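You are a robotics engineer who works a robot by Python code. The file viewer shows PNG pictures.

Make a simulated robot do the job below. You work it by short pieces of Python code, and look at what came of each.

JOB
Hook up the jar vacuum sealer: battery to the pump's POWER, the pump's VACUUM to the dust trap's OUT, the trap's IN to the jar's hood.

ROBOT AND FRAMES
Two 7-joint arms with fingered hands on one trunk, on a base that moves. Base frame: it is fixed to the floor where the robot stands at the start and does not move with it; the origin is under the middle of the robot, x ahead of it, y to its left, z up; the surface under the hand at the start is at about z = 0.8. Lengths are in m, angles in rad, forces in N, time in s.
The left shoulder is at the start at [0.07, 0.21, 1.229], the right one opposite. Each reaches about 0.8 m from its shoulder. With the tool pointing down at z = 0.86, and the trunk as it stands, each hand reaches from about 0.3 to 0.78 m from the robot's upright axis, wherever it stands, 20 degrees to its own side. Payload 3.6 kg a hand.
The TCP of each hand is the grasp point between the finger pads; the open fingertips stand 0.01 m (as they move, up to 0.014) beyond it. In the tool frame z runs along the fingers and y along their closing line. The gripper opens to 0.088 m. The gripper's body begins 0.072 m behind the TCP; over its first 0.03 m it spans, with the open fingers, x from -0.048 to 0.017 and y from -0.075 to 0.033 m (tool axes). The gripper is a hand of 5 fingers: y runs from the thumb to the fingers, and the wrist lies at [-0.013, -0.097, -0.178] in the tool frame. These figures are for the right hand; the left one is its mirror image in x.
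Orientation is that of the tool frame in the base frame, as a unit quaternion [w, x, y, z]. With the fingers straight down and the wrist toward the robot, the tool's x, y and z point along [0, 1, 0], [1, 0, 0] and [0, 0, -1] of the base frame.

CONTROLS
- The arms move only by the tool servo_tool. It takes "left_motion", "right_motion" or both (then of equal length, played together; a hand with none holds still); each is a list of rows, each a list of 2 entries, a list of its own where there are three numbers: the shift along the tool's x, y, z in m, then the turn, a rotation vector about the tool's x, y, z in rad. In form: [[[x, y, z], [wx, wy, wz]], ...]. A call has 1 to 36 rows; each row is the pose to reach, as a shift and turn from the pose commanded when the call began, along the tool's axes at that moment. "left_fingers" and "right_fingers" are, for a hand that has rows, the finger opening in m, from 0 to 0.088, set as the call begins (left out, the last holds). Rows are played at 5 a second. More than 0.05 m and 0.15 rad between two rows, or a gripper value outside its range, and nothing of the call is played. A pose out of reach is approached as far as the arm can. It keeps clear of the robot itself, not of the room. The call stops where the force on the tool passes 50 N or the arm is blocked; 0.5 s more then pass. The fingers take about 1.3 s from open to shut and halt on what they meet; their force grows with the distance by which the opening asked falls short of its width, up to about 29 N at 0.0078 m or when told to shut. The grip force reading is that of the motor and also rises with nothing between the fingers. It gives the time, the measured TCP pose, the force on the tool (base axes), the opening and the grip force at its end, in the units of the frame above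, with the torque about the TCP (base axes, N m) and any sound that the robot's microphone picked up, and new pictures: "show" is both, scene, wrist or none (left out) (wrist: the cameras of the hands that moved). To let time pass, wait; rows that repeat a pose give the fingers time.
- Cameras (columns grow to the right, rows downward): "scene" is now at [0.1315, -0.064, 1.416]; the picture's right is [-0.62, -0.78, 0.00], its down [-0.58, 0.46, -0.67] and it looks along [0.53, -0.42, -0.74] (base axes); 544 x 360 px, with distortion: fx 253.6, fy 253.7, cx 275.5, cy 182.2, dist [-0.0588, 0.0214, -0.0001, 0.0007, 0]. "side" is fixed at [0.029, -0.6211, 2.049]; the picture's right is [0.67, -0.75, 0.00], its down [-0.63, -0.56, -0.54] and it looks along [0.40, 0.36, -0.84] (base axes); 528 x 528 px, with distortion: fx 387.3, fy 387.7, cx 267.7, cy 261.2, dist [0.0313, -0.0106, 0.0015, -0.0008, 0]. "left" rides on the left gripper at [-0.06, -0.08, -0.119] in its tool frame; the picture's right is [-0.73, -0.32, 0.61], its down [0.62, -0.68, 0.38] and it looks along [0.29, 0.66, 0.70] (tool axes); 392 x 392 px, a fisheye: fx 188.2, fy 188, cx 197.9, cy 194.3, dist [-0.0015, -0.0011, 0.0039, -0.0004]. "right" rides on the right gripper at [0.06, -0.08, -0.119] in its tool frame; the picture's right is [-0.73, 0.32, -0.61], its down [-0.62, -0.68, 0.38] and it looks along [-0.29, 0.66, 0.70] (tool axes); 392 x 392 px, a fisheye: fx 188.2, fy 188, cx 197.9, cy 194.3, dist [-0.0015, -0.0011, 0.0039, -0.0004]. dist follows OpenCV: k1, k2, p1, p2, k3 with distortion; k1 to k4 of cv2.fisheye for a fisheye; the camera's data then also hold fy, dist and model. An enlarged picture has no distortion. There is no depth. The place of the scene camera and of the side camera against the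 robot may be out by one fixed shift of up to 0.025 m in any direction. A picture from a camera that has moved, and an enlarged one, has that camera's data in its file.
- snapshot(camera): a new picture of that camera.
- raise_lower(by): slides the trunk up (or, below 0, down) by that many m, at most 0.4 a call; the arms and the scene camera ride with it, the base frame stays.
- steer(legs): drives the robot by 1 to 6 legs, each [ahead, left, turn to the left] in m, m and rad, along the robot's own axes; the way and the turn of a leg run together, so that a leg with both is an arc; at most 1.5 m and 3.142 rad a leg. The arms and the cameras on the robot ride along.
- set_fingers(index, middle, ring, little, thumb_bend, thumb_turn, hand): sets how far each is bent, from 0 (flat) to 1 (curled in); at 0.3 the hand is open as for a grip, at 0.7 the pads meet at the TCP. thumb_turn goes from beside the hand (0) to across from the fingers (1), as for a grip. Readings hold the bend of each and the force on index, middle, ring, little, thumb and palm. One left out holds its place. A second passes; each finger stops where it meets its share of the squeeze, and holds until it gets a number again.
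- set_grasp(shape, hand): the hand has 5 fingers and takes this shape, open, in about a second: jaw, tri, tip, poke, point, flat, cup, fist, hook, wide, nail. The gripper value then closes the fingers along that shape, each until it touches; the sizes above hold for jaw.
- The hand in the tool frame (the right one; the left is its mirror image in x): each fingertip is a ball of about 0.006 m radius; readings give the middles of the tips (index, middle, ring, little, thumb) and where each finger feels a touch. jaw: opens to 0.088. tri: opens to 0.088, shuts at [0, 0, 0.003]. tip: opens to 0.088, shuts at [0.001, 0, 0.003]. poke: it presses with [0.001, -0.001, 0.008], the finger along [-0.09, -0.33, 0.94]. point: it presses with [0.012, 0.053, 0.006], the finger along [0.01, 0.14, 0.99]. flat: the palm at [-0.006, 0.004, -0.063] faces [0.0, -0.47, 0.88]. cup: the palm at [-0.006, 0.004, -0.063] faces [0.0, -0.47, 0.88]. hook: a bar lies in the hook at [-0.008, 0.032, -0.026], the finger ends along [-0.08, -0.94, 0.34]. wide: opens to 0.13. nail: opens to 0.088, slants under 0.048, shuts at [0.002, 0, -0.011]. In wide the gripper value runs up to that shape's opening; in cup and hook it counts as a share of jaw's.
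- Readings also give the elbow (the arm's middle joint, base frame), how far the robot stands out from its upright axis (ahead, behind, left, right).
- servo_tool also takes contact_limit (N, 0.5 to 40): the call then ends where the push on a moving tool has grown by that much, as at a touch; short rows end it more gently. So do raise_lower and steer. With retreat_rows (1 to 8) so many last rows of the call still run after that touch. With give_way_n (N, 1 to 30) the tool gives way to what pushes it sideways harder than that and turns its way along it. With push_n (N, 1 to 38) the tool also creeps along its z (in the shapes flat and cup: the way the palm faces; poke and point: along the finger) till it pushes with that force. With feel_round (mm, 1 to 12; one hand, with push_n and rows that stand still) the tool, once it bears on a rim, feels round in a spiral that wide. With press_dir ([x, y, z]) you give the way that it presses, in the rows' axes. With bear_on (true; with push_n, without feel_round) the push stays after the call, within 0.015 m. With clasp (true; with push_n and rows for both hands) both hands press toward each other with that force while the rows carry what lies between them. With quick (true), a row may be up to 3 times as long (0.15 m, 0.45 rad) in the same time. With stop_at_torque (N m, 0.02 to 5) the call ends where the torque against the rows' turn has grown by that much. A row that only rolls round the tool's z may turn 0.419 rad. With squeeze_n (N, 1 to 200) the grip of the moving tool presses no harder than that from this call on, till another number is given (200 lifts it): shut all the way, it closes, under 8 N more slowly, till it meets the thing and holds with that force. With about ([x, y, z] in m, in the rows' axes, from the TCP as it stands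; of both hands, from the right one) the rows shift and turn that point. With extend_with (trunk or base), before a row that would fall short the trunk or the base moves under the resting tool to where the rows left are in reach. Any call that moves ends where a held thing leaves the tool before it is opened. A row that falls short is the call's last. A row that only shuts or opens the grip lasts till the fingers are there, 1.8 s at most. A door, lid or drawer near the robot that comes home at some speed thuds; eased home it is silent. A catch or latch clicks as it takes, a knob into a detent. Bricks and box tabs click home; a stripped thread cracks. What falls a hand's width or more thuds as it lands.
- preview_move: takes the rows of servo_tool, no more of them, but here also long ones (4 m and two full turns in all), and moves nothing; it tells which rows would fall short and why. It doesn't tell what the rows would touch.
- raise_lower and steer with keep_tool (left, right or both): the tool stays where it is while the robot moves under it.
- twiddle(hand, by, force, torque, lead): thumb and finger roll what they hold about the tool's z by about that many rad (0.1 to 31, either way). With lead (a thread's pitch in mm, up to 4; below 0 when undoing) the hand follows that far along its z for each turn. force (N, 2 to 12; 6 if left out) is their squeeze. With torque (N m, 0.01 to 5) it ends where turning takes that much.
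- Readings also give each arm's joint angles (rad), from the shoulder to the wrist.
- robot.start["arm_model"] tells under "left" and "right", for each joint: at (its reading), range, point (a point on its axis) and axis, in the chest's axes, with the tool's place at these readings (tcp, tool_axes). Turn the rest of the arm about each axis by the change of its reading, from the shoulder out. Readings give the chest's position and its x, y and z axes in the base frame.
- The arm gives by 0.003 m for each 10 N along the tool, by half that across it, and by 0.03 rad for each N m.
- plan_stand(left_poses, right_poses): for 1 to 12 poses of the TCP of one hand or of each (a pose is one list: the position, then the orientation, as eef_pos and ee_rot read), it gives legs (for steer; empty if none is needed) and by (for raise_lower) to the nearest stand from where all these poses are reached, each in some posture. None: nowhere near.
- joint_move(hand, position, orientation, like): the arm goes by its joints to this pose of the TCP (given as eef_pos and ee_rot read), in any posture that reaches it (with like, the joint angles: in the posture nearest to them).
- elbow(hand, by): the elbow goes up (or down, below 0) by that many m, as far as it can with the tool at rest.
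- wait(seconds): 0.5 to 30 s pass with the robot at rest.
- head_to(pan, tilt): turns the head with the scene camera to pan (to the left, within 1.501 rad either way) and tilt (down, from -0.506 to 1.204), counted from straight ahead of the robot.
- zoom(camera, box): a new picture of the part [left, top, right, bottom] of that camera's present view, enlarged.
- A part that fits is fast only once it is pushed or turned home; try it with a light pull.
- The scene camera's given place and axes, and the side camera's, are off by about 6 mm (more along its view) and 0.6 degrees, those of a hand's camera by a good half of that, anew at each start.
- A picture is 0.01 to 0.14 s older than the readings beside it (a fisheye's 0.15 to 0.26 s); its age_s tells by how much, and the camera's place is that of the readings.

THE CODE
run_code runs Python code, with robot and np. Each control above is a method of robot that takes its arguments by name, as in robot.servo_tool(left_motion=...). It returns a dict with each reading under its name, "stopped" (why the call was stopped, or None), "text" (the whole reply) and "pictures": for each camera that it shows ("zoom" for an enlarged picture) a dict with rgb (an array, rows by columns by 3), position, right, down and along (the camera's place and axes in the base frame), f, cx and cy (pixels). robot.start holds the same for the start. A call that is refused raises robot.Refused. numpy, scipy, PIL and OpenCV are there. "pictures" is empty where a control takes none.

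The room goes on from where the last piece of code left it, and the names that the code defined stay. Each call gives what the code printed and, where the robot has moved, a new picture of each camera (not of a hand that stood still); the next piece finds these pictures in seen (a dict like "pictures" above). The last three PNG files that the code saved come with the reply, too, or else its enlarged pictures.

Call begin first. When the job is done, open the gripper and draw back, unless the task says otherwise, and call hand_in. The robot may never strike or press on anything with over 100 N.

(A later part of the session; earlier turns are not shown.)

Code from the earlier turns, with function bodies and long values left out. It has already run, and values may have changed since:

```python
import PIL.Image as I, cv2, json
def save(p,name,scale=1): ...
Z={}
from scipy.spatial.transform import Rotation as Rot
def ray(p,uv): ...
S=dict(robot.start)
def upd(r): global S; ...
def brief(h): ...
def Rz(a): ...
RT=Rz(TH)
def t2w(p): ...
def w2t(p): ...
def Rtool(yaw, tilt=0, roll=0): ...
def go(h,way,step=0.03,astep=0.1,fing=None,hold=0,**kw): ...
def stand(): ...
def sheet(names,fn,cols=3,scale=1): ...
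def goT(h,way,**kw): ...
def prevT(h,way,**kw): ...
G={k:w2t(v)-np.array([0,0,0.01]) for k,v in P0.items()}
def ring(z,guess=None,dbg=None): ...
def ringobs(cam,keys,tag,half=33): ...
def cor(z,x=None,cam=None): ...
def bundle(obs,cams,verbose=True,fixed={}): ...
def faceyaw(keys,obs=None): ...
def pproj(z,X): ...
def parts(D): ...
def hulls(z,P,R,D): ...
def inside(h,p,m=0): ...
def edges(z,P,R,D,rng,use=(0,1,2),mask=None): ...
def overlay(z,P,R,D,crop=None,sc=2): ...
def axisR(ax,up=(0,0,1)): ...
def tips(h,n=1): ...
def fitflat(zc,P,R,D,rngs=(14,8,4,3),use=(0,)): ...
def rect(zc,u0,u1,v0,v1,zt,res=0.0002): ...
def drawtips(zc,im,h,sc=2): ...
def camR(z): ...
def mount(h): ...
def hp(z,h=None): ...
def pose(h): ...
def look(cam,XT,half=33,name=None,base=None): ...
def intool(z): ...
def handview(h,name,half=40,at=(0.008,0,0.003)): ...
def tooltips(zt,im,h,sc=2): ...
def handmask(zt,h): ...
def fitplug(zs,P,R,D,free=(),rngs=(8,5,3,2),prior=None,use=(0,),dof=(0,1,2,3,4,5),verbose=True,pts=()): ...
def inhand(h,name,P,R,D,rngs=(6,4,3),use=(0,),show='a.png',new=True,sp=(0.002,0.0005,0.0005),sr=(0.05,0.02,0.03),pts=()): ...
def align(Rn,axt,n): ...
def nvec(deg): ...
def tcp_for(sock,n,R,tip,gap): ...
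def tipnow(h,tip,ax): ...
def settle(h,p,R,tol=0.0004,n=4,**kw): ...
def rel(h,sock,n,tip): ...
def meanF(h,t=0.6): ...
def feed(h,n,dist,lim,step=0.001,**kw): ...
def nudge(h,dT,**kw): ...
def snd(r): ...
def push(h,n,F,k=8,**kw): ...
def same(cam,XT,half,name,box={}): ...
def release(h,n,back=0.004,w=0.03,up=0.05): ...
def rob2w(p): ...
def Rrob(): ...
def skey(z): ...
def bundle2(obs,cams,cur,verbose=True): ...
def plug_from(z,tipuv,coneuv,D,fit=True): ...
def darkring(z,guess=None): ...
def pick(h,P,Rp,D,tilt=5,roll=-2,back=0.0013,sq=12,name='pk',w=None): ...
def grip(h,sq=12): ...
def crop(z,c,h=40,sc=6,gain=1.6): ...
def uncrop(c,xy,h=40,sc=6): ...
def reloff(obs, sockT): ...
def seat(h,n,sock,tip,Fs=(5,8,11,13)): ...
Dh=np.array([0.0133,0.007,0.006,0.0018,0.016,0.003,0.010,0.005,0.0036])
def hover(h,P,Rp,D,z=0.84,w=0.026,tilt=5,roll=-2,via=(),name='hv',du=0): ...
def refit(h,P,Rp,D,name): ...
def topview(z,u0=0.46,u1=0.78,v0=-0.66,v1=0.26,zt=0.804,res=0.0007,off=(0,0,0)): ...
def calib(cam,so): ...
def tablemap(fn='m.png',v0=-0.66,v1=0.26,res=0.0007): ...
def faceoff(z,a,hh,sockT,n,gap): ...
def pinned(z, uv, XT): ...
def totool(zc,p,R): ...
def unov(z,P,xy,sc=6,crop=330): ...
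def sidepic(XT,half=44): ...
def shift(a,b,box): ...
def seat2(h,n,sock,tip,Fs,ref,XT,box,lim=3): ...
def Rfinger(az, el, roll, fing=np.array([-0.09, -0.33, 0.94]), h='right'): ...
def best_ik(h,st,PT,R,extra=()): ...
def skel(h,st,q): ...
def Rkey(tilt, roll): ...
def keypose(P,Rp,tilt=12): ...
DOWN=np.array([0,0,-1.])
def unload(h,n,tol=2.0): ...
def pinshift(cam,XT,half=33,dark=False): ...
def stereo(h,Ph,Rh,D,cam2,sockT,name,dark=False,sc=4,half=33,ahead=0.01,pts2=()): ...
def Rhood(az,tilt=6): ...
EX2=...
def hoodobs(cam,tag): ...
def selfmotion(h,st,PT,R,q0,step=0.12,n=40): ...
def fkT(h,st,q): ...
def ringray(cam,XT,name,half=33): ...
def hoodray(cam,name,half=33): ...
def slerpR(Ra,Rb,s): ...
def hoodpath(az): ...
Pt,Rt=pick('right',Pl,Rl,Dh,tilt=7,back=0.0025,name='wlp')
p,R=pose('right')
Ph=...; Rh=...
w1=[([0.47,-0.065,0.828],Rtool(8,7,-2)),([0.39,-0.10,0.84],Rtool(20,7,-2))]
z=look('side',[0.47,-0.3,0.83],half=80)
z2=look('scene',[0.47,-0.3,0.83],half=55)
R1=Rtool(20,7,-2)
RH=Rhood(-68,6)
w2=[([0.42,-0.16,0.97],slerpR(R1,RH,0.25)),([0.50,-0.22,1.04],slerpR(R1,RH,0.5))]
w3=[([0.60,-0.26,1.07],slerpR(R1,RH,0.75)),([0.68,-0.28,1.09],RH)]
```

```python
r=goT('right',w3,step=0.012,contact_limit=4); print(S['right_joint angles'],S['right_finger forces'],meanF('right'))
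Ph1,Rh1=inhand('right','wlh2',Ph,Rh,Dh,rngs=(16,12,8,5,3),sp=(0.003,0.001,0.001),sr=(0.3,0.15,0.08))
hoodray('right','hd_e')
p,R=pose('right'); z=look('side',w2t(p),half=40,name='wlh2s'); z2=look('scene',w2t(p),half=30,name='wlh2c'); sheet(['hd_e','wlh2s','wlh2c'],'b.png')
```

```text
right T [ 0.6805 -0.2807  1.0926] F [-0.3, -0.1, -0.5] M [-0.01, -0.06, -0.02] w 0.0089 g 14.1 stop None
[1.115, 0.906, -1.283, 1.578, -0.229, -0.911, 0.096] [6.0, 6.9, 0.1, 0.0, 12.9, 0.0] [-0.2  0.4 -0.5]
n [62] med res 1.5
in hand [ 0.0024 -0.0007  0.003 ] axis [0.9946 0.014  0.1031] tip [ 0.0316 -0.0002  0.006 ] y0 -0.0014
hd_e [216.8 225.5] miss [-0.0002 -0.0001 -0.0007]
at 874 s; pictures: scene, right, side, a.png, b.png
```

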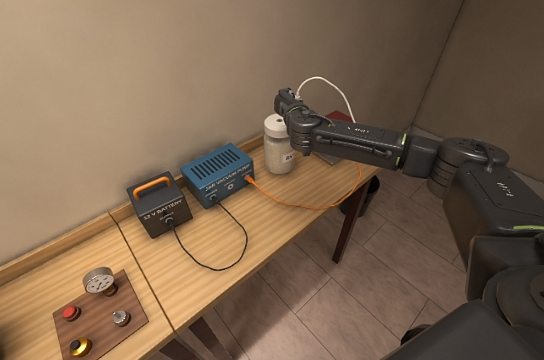

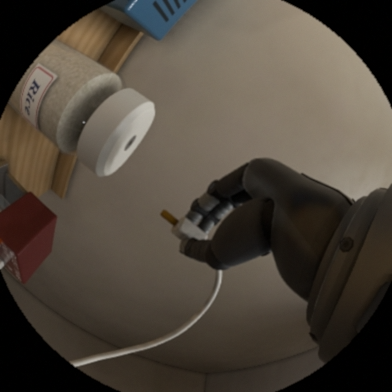

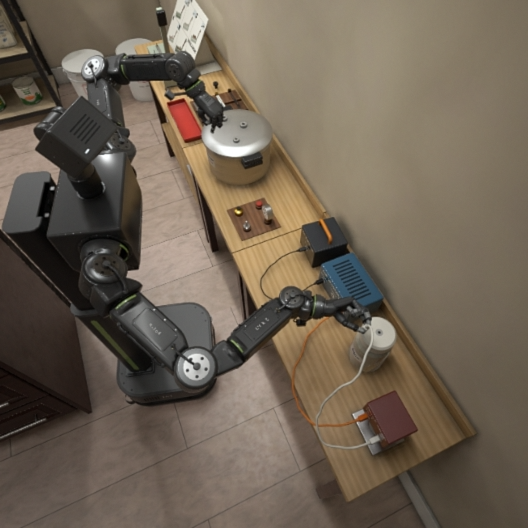

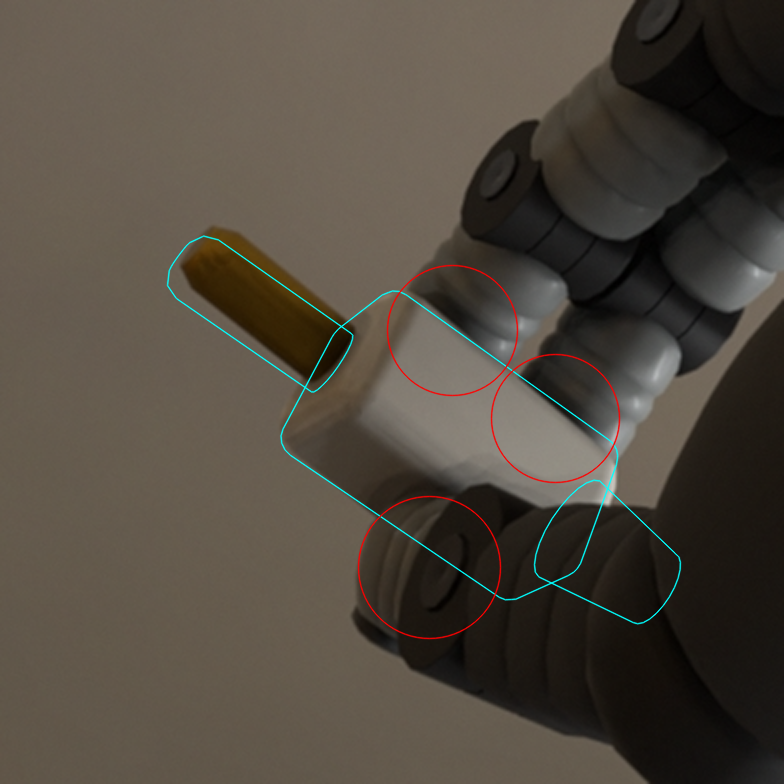

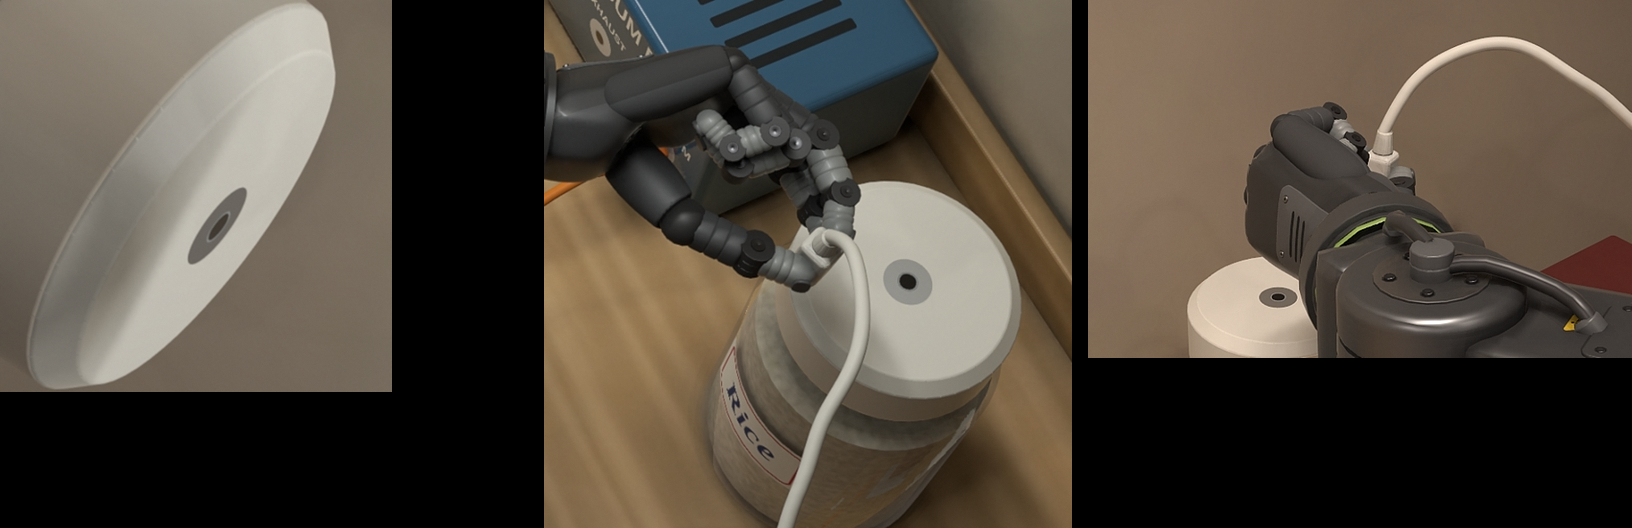

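```python
zt=intool(Z['wlh2']); 
def ony(z,uv,y):
    o,d=ray(z,uv); return o+d*(y-o[1])/d[1]
tp_=ony(zt,np.array([195,243])/2-0.25,-0.001); bs_=ony(zt,np.array([333,358])/2-0.25,-0.001); print(tp_,bs_,np.linalg.norm(tp_-bs_))
ax_=(tp_-bs_)/np.linalg.norm(tp_-bs_); R0_=align(Rh,np.array([1.,0,0]),ax_); P0_=tp_-ax_*(Dh[0]+Dh[4]); print(P0_,ax_)
p,R=hp(Z['wlh2']); zt['mask']=handmask(zt,'right')
zs2=cor(Z['wlh2s']); zs2=pinned(zs2,darkring(Z['wlh2s'],np.array([363,281]))['uv'] if darkring(Z['wlh2s'],np.array([363,281])) else (363.5,281.5),G['hood']); zs2=totool(zs2,p,R)
zc2=pinned(cor(Z['wlh2c']),(189.5,297),G['hood']); zc2=totool(zc2,p,R)
Ph1,Rh1,_=fitplug([zt],P0_,R0_,Dh,rngs=(6,4,3),use=(0,1),prior=lambda p_,r_:np.r_[(p_[1]+0.0012)/0.0004,r_[1,0]/0.02,(p_-P0_)/0.004,Rot.from_matrix(R0_.T@r_).as_rotvec()/0.2])
print(Ph1,Rh1[:,0],Rh1[:,1],Ph1+Rh1[:,0]*0.0293)
sheet([overlay(zt,Ph1,Rh1,Dh),overlay(zs2,Ph1,Rh1,Dh,sc=6,crop=392),overlay(zc2,Ph1,Rh1,Dh,sc=6,crop=392)],'a.png',cols=3,scale=0.7)
```

```text
[ 0.0321 -0.001   0.0017] [ 0.0163 -0.001   0.0028] 0.01584830345606866
[ 0.0028 -0.001   0.0037] [ 0.9976  0.     -0.0695]
n [111] med res 0.44
[ 0.0026 -0.0011  0.0028] [ 0.9987 -0.005  -0.0505] [-0.006  -0.9998 -0.019 ] [ 0.0318 -0.0012  0.0013]
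at 874 s; pictures: a.png
```

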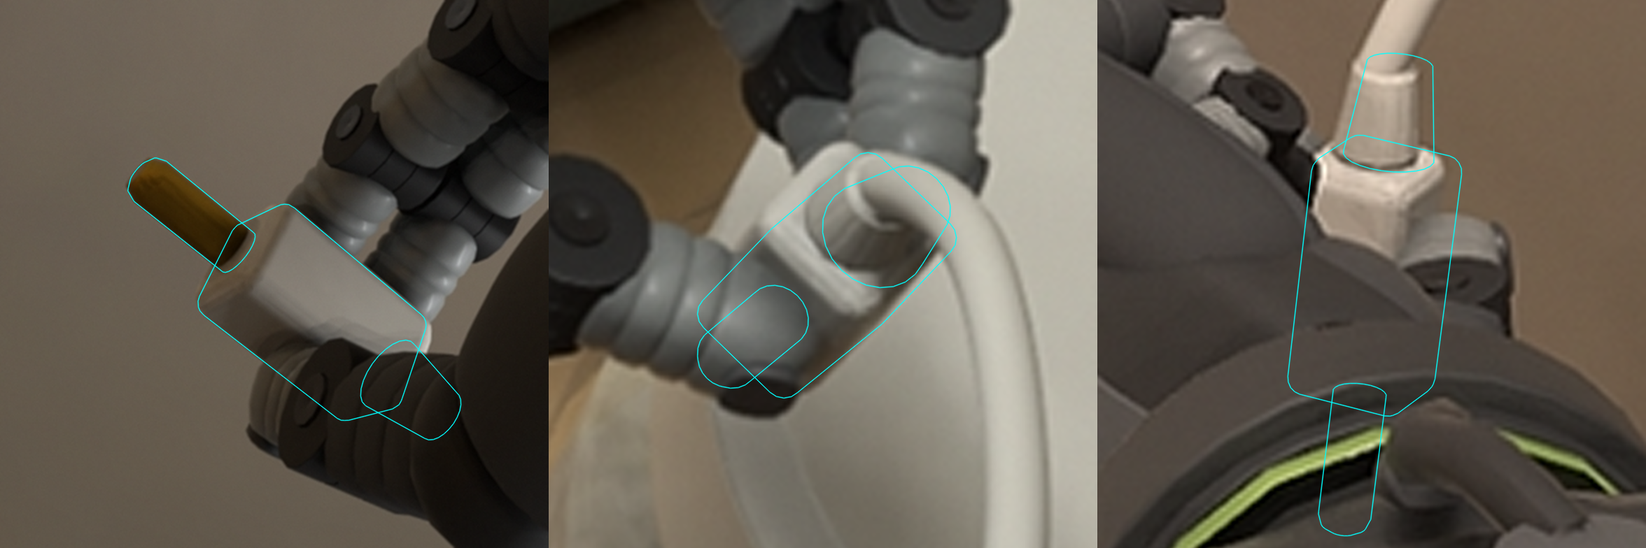

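```python
Ph,Rh=Ph1,Rh1; tipH=Ph+Rh[:,0]*(Dh[0]+Dh[4])
Rn=align(Rhood(-68,0),Rh[:,0],DOWN)@Rot.from_euler('y',np.radians(2.5)).as_matrix(); print(np.round(RT.T@Rn,3))
pre=tcp_for(G['hood'],DOWN,Rn,tipH,0.045)
r=go('right',[(pre,Rn)],step=0.008,contact_limit=3); brief('right'); print(settle('right',pre,Rn,tol=0.0006,n=2,contact_limit=3),S['right_joint angles'],meanF('right'))
def hoodviews(name,Ph,Rh):
    zt=handview('right',name); zt['mask']=handmask(zt,'right'); p,R=hp(Z[name])
    P_,R_,_=fitplug([zt],Ph,Rh,Dh,rngs=(8,6,4,3),use=(0,1),prior=lambda p_,r_:np.r_[(p_[1]+0.0012)/0.0004,r_[1,0]/0.02,(p_-Ph)/0.004,Rot.from_matrix(Rh.T@r_).as_rotvec()/0.2])
    print('in hand',P_,R_[:,0],P_+R_[:,0]*0.0293)
    zs=totool(cor(look('side',w2t(p),half=44,name=name+'s')),p,R)
    im=overlay(zs,P_,R_,Dh,sc=6)
    for i in (0,1,4):
        t=np.array(S['right_fingertips'][i]); uv=pproj(zs,[t])[0]; d=(t-zs['position'])@zs['along']; cv2.circle(im,tuple(int((x+0.5)*6) for x in uv),int(6*0.006*zs['f']/d),(255,0,0),1,cv2.LINE_AA)
    c=(pproj(zs,[P_])[0]*6).astype(int); im=im[c[1]-392:c[1]+392,c[0]-392:c[0]+392]
    sheet([np.clip(overlay(zt,P_,R_,Dh)*1.3,0,255).astype(np.uint8),im],'a.png'); return P_,R_
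Ph1,Rh1=hoodviews('wlh3',Ph,Rh)
hoodray('right','hd_f'); save(Z['hd_f'],'b.png',2)
```

```text
[[ 0.007  0.927  0.375]
 [-0.004  0.375 -0.927]
 [-1.     0.005  0.007]]
right T [ 0.7506 -0.2801  1.0715] F [-0.7, 0.5, -0.2] M [0.02, -0.01, 0.0] w 0.0098 g 14.1 stop None
[ 0.     -0.0001 -0.0006] [1.141, 0.644, -1.318, 1.15, -0.476, -0.771, 0.229] [ 0.2  0.4 -0.2]
n [102] med res 0.52
in hand [ 0.0022 -0.0012  0.002 ] [ 0.9996  0.0109 -0.0247] [ 0.0315 -0.0008  0.0012]
hd_f [206.3 220.8] miss [-0.0005 -0.0005 -0.0012]
at 879 s; pictures: scene, right, side, a.png, b.png
```

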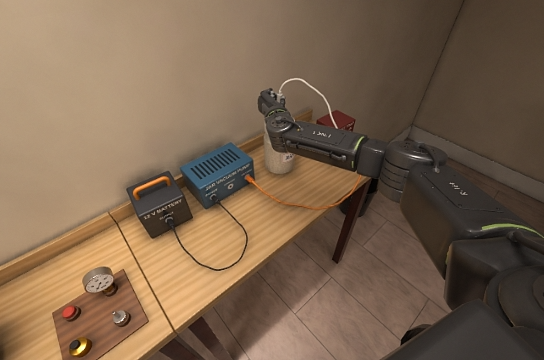

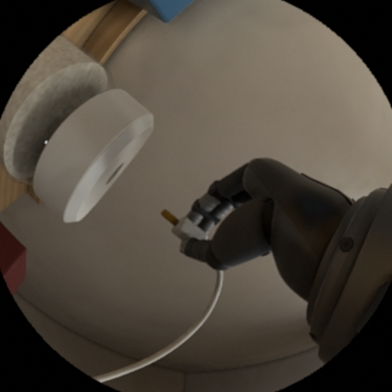

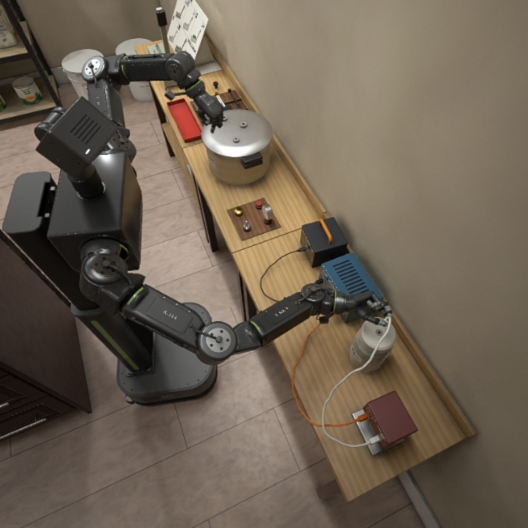

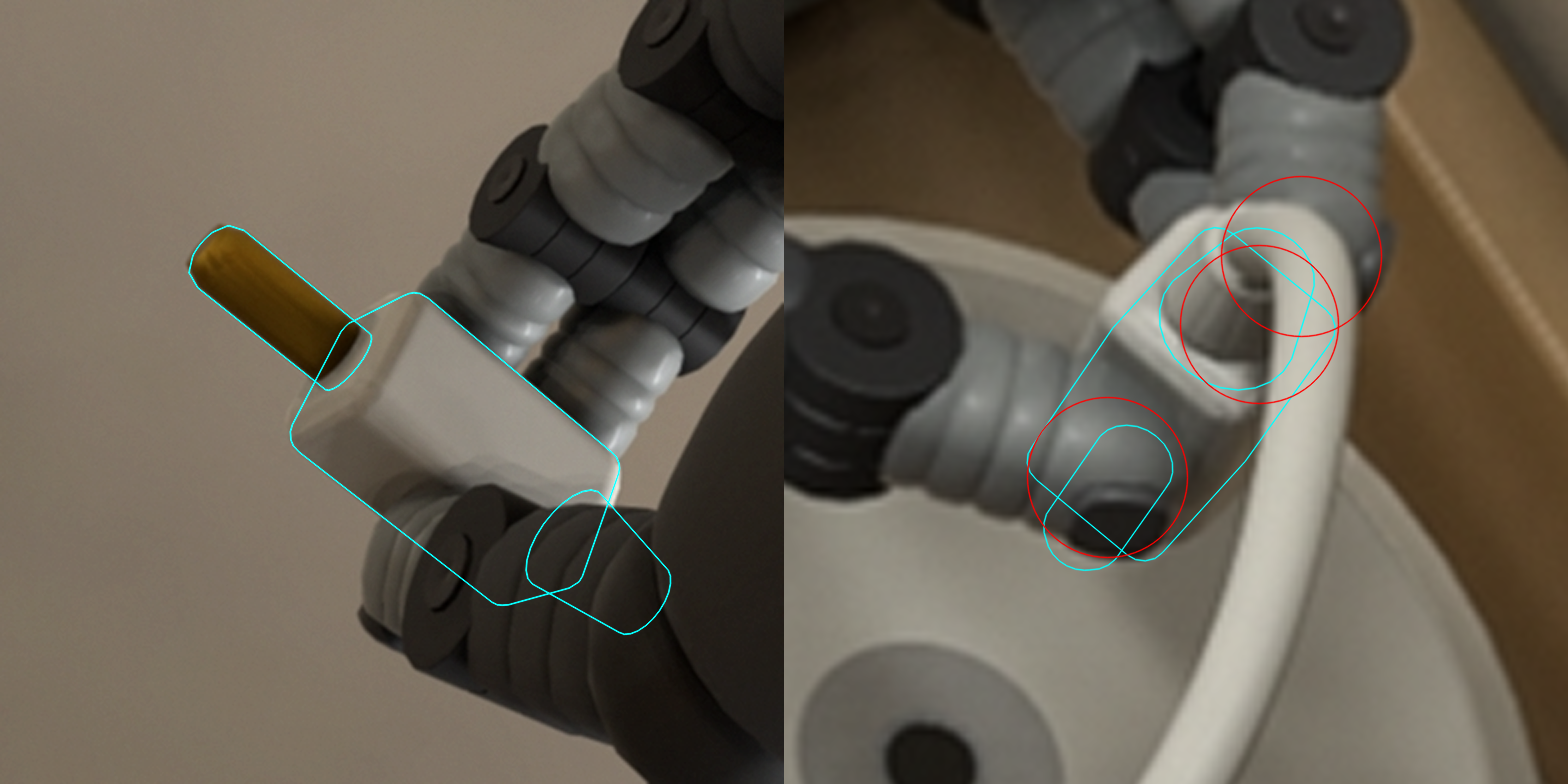

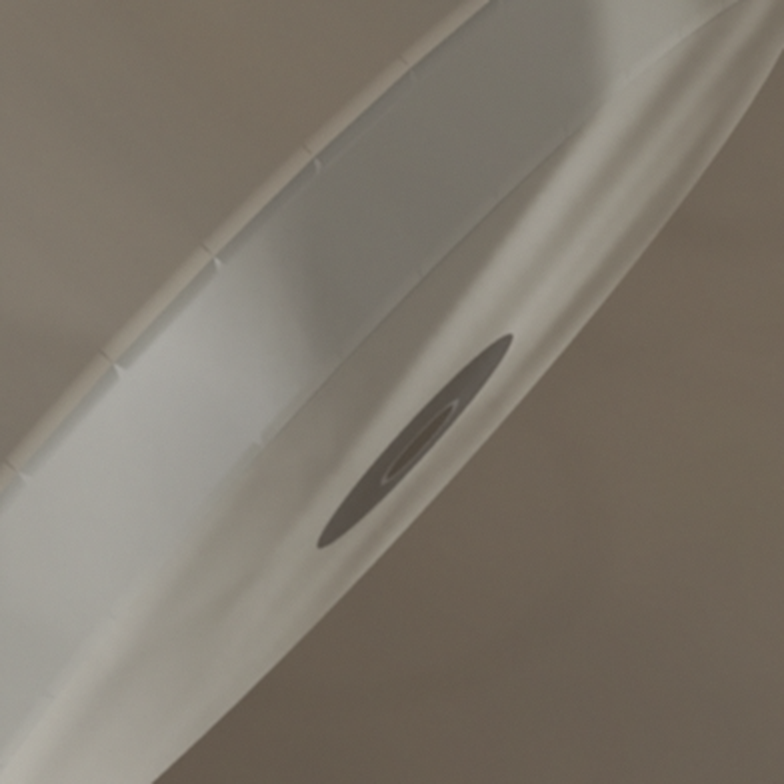

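```python
tipH=np.array([0.0317,-0.001,0.001]); SH=G['hood']+[-0.0003,-0.0002,-0.0006]
Rn=Rn@Rot.from_euler('y',np.radians(2.0)).as_matrix()
pre=tcp_for(SH,DOWN,Rn,tipH,0.005)
r=go('right',[(pre,Rn)],step=0.004,contact_limit=2); brief('right'); print(settle('right',pre,Rn,tol=0.0005,n=3,contact_limit=2), rel('right',SH,DOWN,tipH), meanF('right'))
XJ=[0.75,-0.282,0.93]; refJ=sidepic(XJ); save(refJ,'b.png')
r=feed('right',DOWN,0.013,2.2); print(r['stopped'],snd(r)); print(rel('right',SH,DOWN,tipH),meanF('right'),S['right_finger forces'],S['right_moment'])
z=look('right',SH+[0,0,0.01],half=45); z2=sidepic(XJ); sheet([np.clip(z['rgb']*1.3,0,255).astype(np.uint8),z2['rgb']],'a.png',scale=1.5)
```

```text
right T [ 0.7511 -0.2815  1.0323] F [-0.3, -0.6, 0.3] M [0.0, -0.01, 0.0] w 0.0092 g 14.4 stop None
[ 0.0002  0.0011 -0.    ] [-5.   1.2  0. ] [ 0.   0.  -0.4]
stopped in row 9 (right hand): the force on the tool changed by as much as was asked; the commanded pose now lies on the row's line, as far along as the tool got []
[1.3 0.1 1.1] [-0.3  0.4  0.4] [6.3, 6.0, 0.0, 0.0, 12.7, 0.0] [-0.03, 0.01, -0.03]
at 887 s; pictures: scene, right, side, b.png, a.png
```

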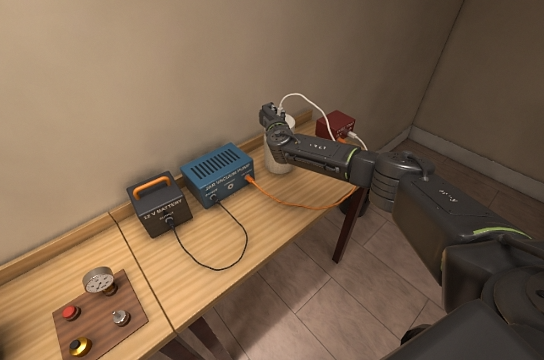

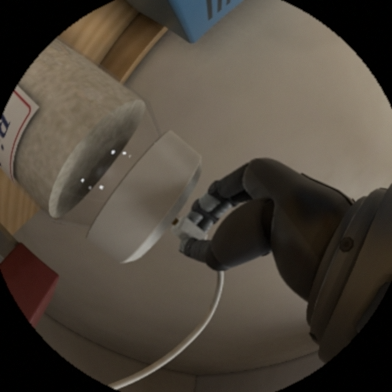

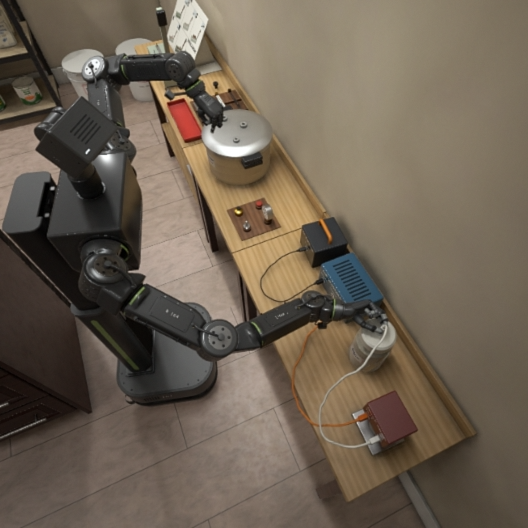

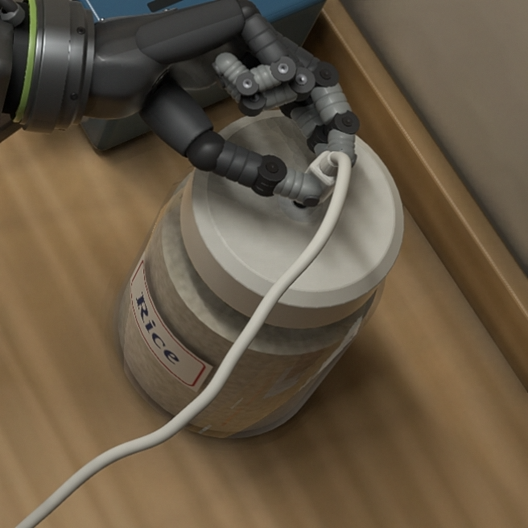

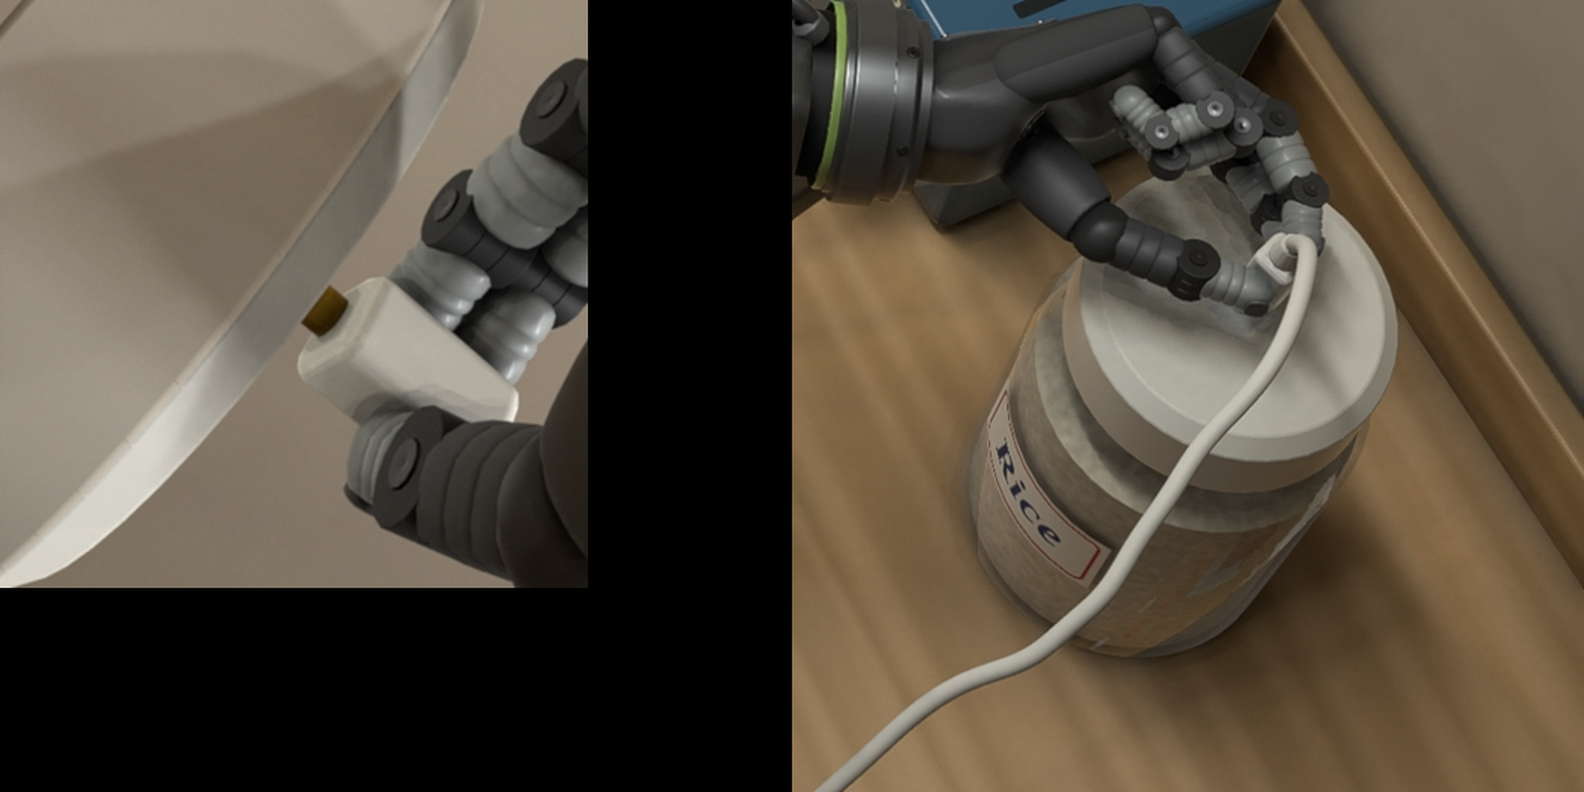

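```python
BOXJ=(120,250,230,400)
ok=seat2('right',DOWN,SH,tipH,(2.5,3.5),refJ,XJ,BOXJ,lim=1.5)
Ph1,Rh1=hoodviews('wlh4',Ph1,Rh1)
```

```text
2.5 None [1.5 0.4 0.4] [] [-0.4 -0.6  2.2] [6.2, 6.2, 0.0, 0.0, 13.0, 0.0] [-0.02, 0.01, 0.0] shift [-0. -0.]
3.5 None [0.4 0.5 1. ] [] [-0.5 -0.2  3.9] [6.2, 6.4, 0.0, 0.0, 13.0, 0.1] [0.0, 0.01, -0.01] shift [-0. -0.]
n [61] med res 0.27
in hand [ 0.0023 -0.0012  0.0021] [ 0.9996  0.0007 -0.0265] [ 0.0316 -0.0012  0.0013]
at 893 s; pictures: scene, side, a.png
```

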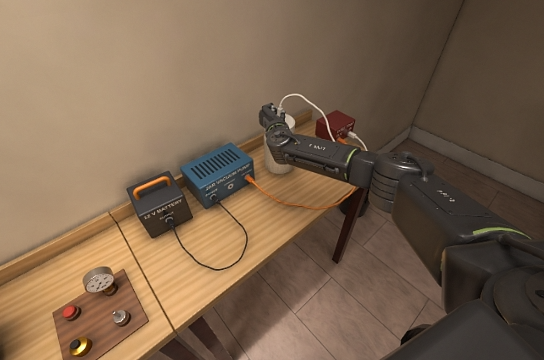

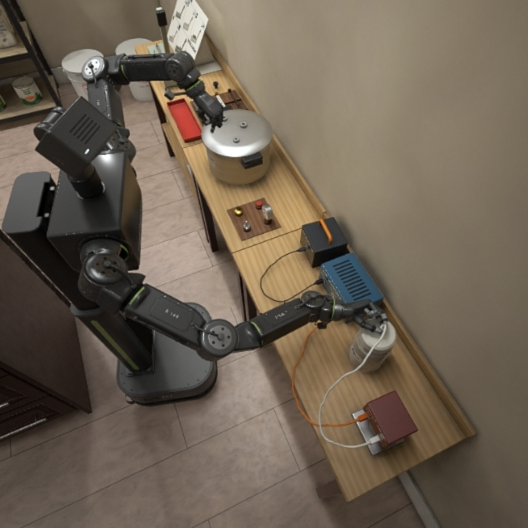

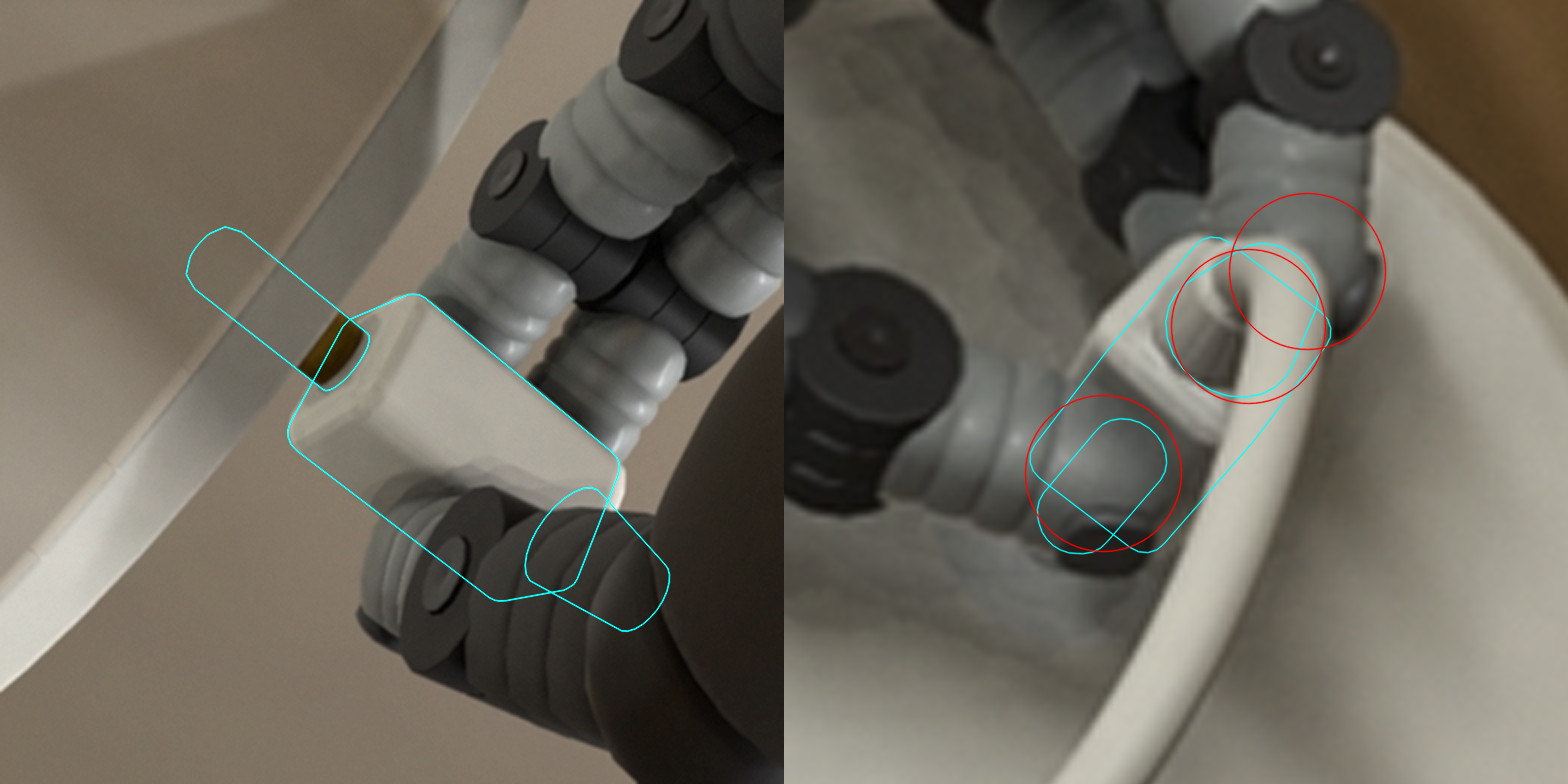

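```python
def tryhole(dT,lift=0.004,depth=0.011):
    nudge('right',[0,0,lift]); nudge('right',[dT[0],dT[1],0]); upd(robot.wait(seconds=0.5)); print('above',rel('right',SH,DOWN,tipH))
    r=feed('right',DOWN,depth,2.5); print(r['stopped'],snd(r)); print(rel('right',SH,DOWN,tipH),meanF('right'),S['right_finger forces'],S['right_moment'],shift(refJ,sidepic(XJ),BOXJ))
tryhole([0.0017,-0.001],lift=0.005)
```

```text
above [-1.6 -0.3  2.9]
stopped in row 7 (right hand): the force on the tool changed by as much as was asked; the commanded pose now lies on the row's line, as far along as the tool got []
[ 1.2 -1.9  2.5] [ 0.3  0.2 -0.2] [6.0, 6.7, 0.0, 0.0, 12.4, 0.0] [0.03, 0.0, 0.02] [-0.1 -0. ]
at 897 s; pictures: scene, side, 2122_zoom.png
```

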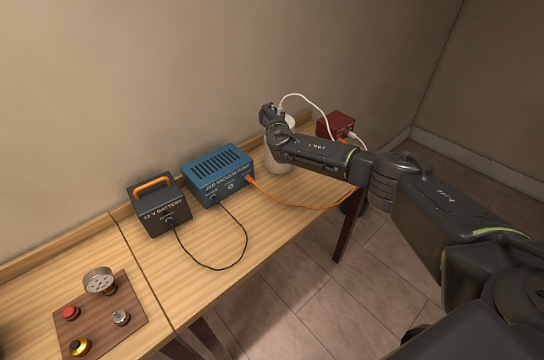

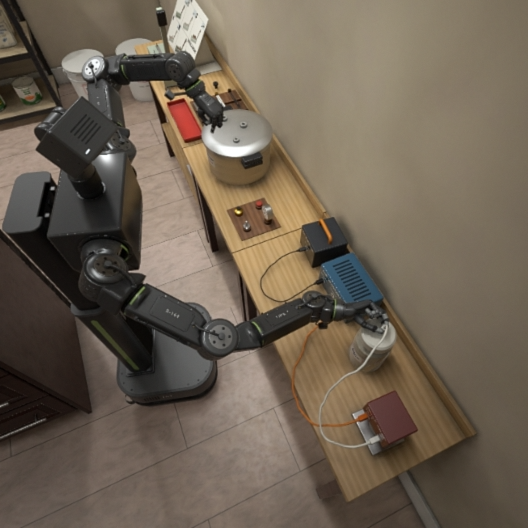

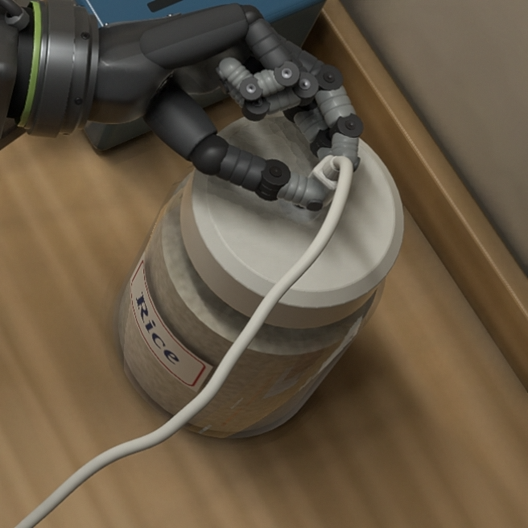

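```python
ok=seat2('right',DOWN,SH,tipH,(3,3.5),refJ,XJ,BOXJ,lim=1.5)
Ph2,Rh2=hoodviews('wlh5',Ph1,Rh1)
```

```text
3 None [ 1.2 -0.9  1.1] [] [ 0.6 -0.1  3.2] [7.0, 6.0, 0.1, 0.0, 12.4, 0.0] [0.01, -0.02, 0.04] shift [ 0. -0.]
3.5 None [ 1.2 -0.8  1.2] [] [0.5 0.1 3.2] [7.0, 6.0, 0.1, 0.1, 12.3, 0.0] [-0.03, -0.02, -0.02] shift [0. 0.]
n [62] med res 0.5
in hand [ 0.0025 -0.0012  0.0021] [ 0.9993  0.007  -0.0371] [ 0.0318 -0.001   0.001 ]
at 903 s; pictures: scene, side, a.png
```

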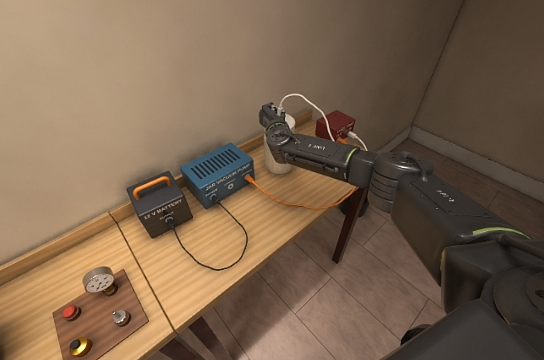

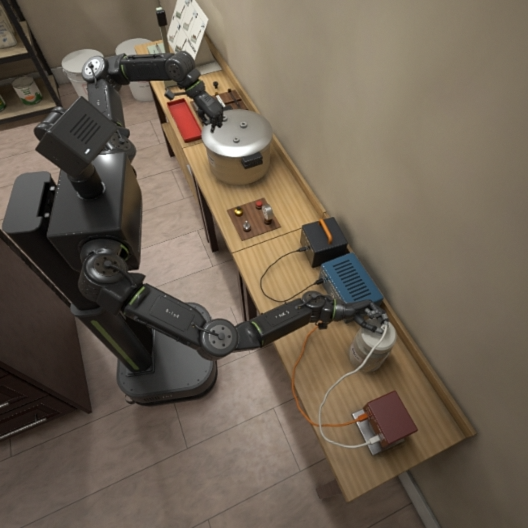

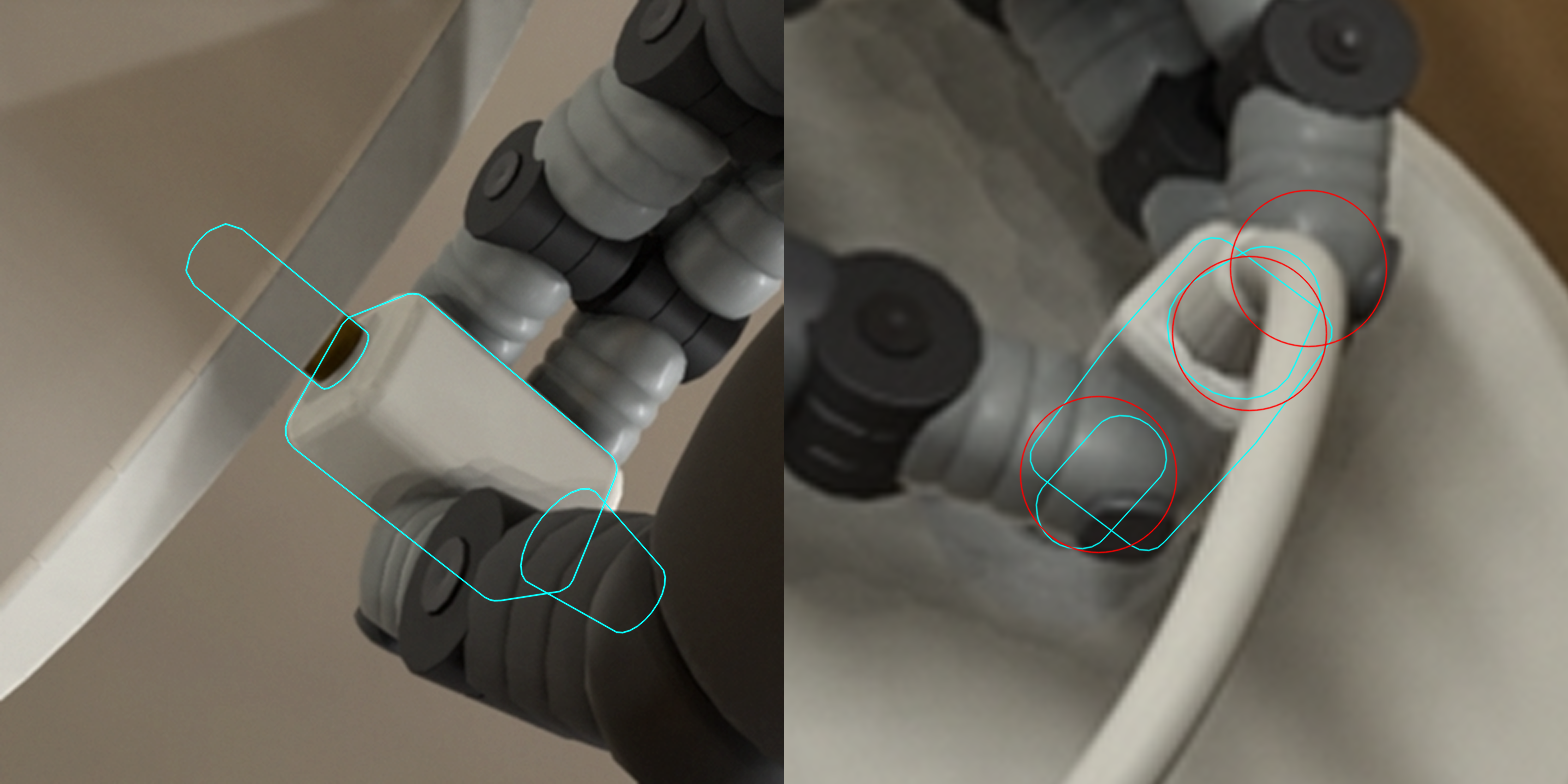

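```python
nudge('right',[0,0,0.0045]); print(rel('right',SH,DOWN,tipH),meanF('right'))
def Rleft(az,pitch=0):
    z=np.array([np.cos(np.radians(az)),np.sin(np.radians(az)),0]); x=np.array([0,0,1.]); return RT@np.c_[x,np.cross(z,x),z]@Rot.from_euler('y',np.radians(pitch)).as_matrix()
brief('left'); print(S['left_joint angles']); st=stand()
for az in(-15,-30,-45):
  for pit in(0,-25):
    RLh=Rleft(az,pit); camT=np.array([0.73,0.10,1.06]); tcpT=camT-w2t(RLh@np.array([-0.06,-0.08,-0.119]))
    d=RLh.T@t2w(G['hood']-camT); d/=np.linalg.norm(d)
    m,q=best_ik('left',st,tcpT,RLh,EX2); print(az,pit,tcpT.round(3),round(np.degrees(np.arccos(d@[0.29,0.66,0.70]))),round(m,2),None if q is None else q.round(2))
```

```text
[-1.9 -0.3  3.1] [-0.   0.4 -0.3]
left T [0.536  0.4795 1.1978] F [0.6, 0.2, -0.7] M [-0.01, 0.03, 0.0] w 0.0 g 0.0 stop None
[0.955, 1.838, -0.546, 2.204, 2.08, -1.176, -0.213]
-15 0 [ 0.824 -0.008  1.12 ] 38 0.56 [ 1.36  0.16 -1.56  1.   -0.7  -0.25  0.56]
-15 -25 [ 0.838 -0.012  1.064] 31 0.42 [ 1.4   0.02 -1.53  0.68 -1.61  0.24  1.74]
-30 0 [ 0.793 -0.029  1.12 ] 29 0.59 [ 1.39  0.18 -1.61  0.99  0.99  0.18 -1.1 ]
-30 -25 [ 0.805 -0.036  1.064] 17 0.41 [ 1.46  0.01 -1.74  0.63 -0.45  0.35  0.71]
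-45 0 [ 0.758 -0.041  1.12 ] 26 0.58 [ 1.46  0.18 -1.77  0.94  0.56  0.46 -0.56]
-45 -25 [ 0.768 -0.051  1.064] 5 0.38 [ 1.41 -0.02 -1.57  0.55 -0.49  0.65  0.52]
at 904 s; pictures: scene, right, side
```

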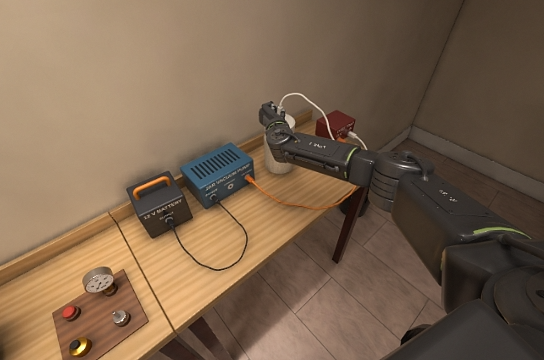

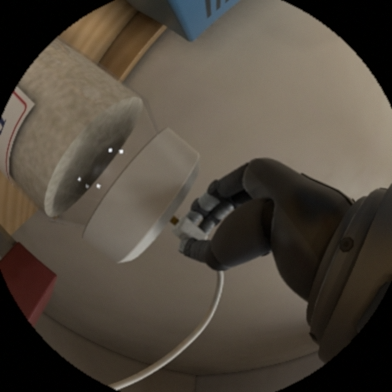

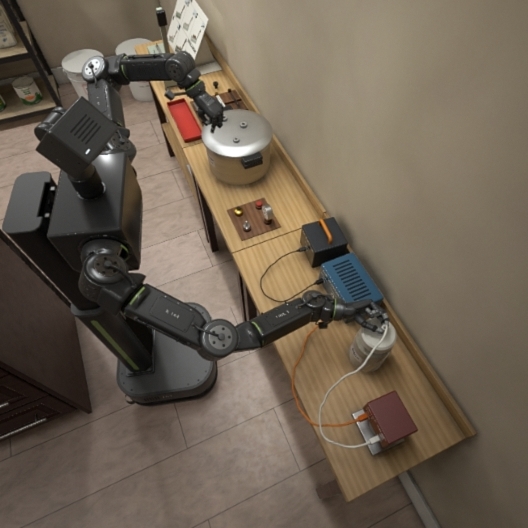

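```python
RLh=Rleft(-32,0); tcpT=np.array([0.73,0.10,1.065])-w2t(RLh@np.array([-0.06,-0.08,-0.119])); print(tcpT)
p,R=pose('left')
wl=[([0.60,0.25,1.22],slerpR(R,RLh,0.4)),([0.70,0.08,1.20],slerpR(R,RLh,0.85)),(tcpT,RLh)]
r=prevT('left',wl)
if 'every row' in r['text']:
    r=goT('left',wl[:2],step=0.02,astep=0.08); print(S['left_joint angles'],w2t(S['left_elbow']),rel('right',SH,DOWN,tipH),w2t(S['right_force']))
```

```text
[ 0.7885 -0.0309  1.125 ]
every row is in reach
left fingertips at the last pose, as now bent (base frame): [[0.704, -0.363, 1.125], [0.684, -0.326, 1.134], [0.683, -0.32, 1.148], [0.68, -0.314, 1.158], [0.686, -0.331, 1.122]]
left T [0.7026 0.08   1.2023] F [-0.4, 0.3, 0.5] M [0.0, 0.0, -0.02] w 0.0 g 0.0 stop None
[1.23, 0.595, -1.133, 1.854, 0.607, -0.527, -0.637] [0.5133 0.5153 1.1592] [-1.1 -1.7  3.7] [0.1573 0.8457 0.2   ]
at 910 s; pictures: scene, left, side
```

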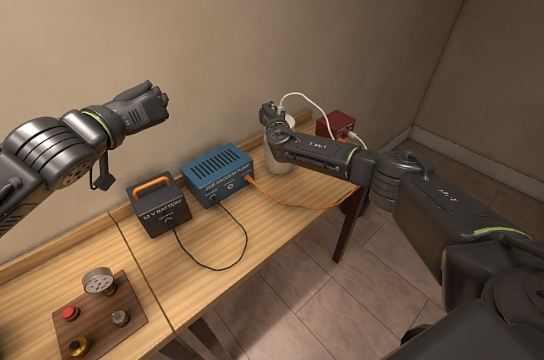

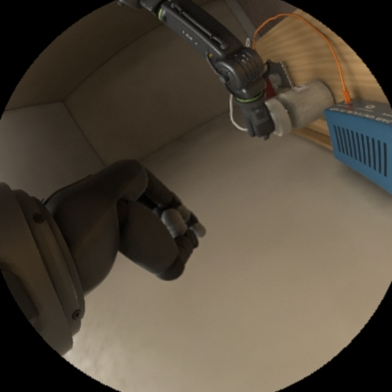

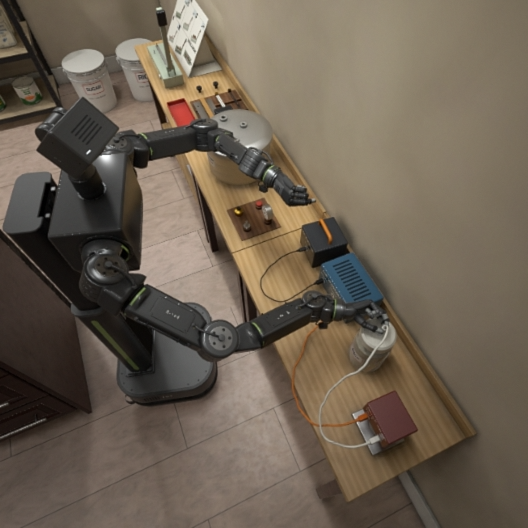

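```python
r=upd(robot.elbow(hand='left',by=0.08)); print(r['stopped'],S['left_joint angles'],w2t(S['left_elbow']))
r=goT('left',[([0.77,0.0,1.19],RLh)],step=0.012,astep=0.05); print(S['left_joint angles'],w2t(S['left_elbow']))
r=goT('left',[(tcpT,RLh)],step=0.008,contact_limit=4); print(S['left_joint angles'],w2t(S['left_elbow']),rel('right',SH,DOWN,tipH))
upd(robot.wait(seconds=0.6))
z=look('left',SH+[0,0,0.012],half=24,name='lv1'); I.fromarray(cv2.resize(np.clip(np.asarray(z['rgb'])*1.4,0,255).astype(np.uint8),None,fx=2.5,fy=2.5,interpolation=cv2.INTER_CUBIC)).save('a.png')
```

```text
None [1.552, 0.656, -1.539, 1.852, 0.281, -0.401, -0.056] [0.5198 0.5298 1.234 ]
left T [0.7695 0.0012 1.1879] F [0.0, 0.4, -0.1] M [0.03, -0.04, 0.03] w 0.0 g 0.1 stop None
[1.452, 0.36, -1.499, 1.292, 0.087, 0.014, -0.202] [0.5319 0.4421 1.2073]
left T [ 0.7876 -0.0334  1.1253] F [0.3, 0.9, -0.2] M [0.02, 0.02, 0.0] w 0.0 g 0.1 stop None
[1.286, 0.18, -1.379, 1.002, 0.005, 0.141, -0.321] [0.5219 0.3867 1.1582] [-0.5 -2.9  2.7]
at 918 s; pictures: scene, left, side, a.png
```

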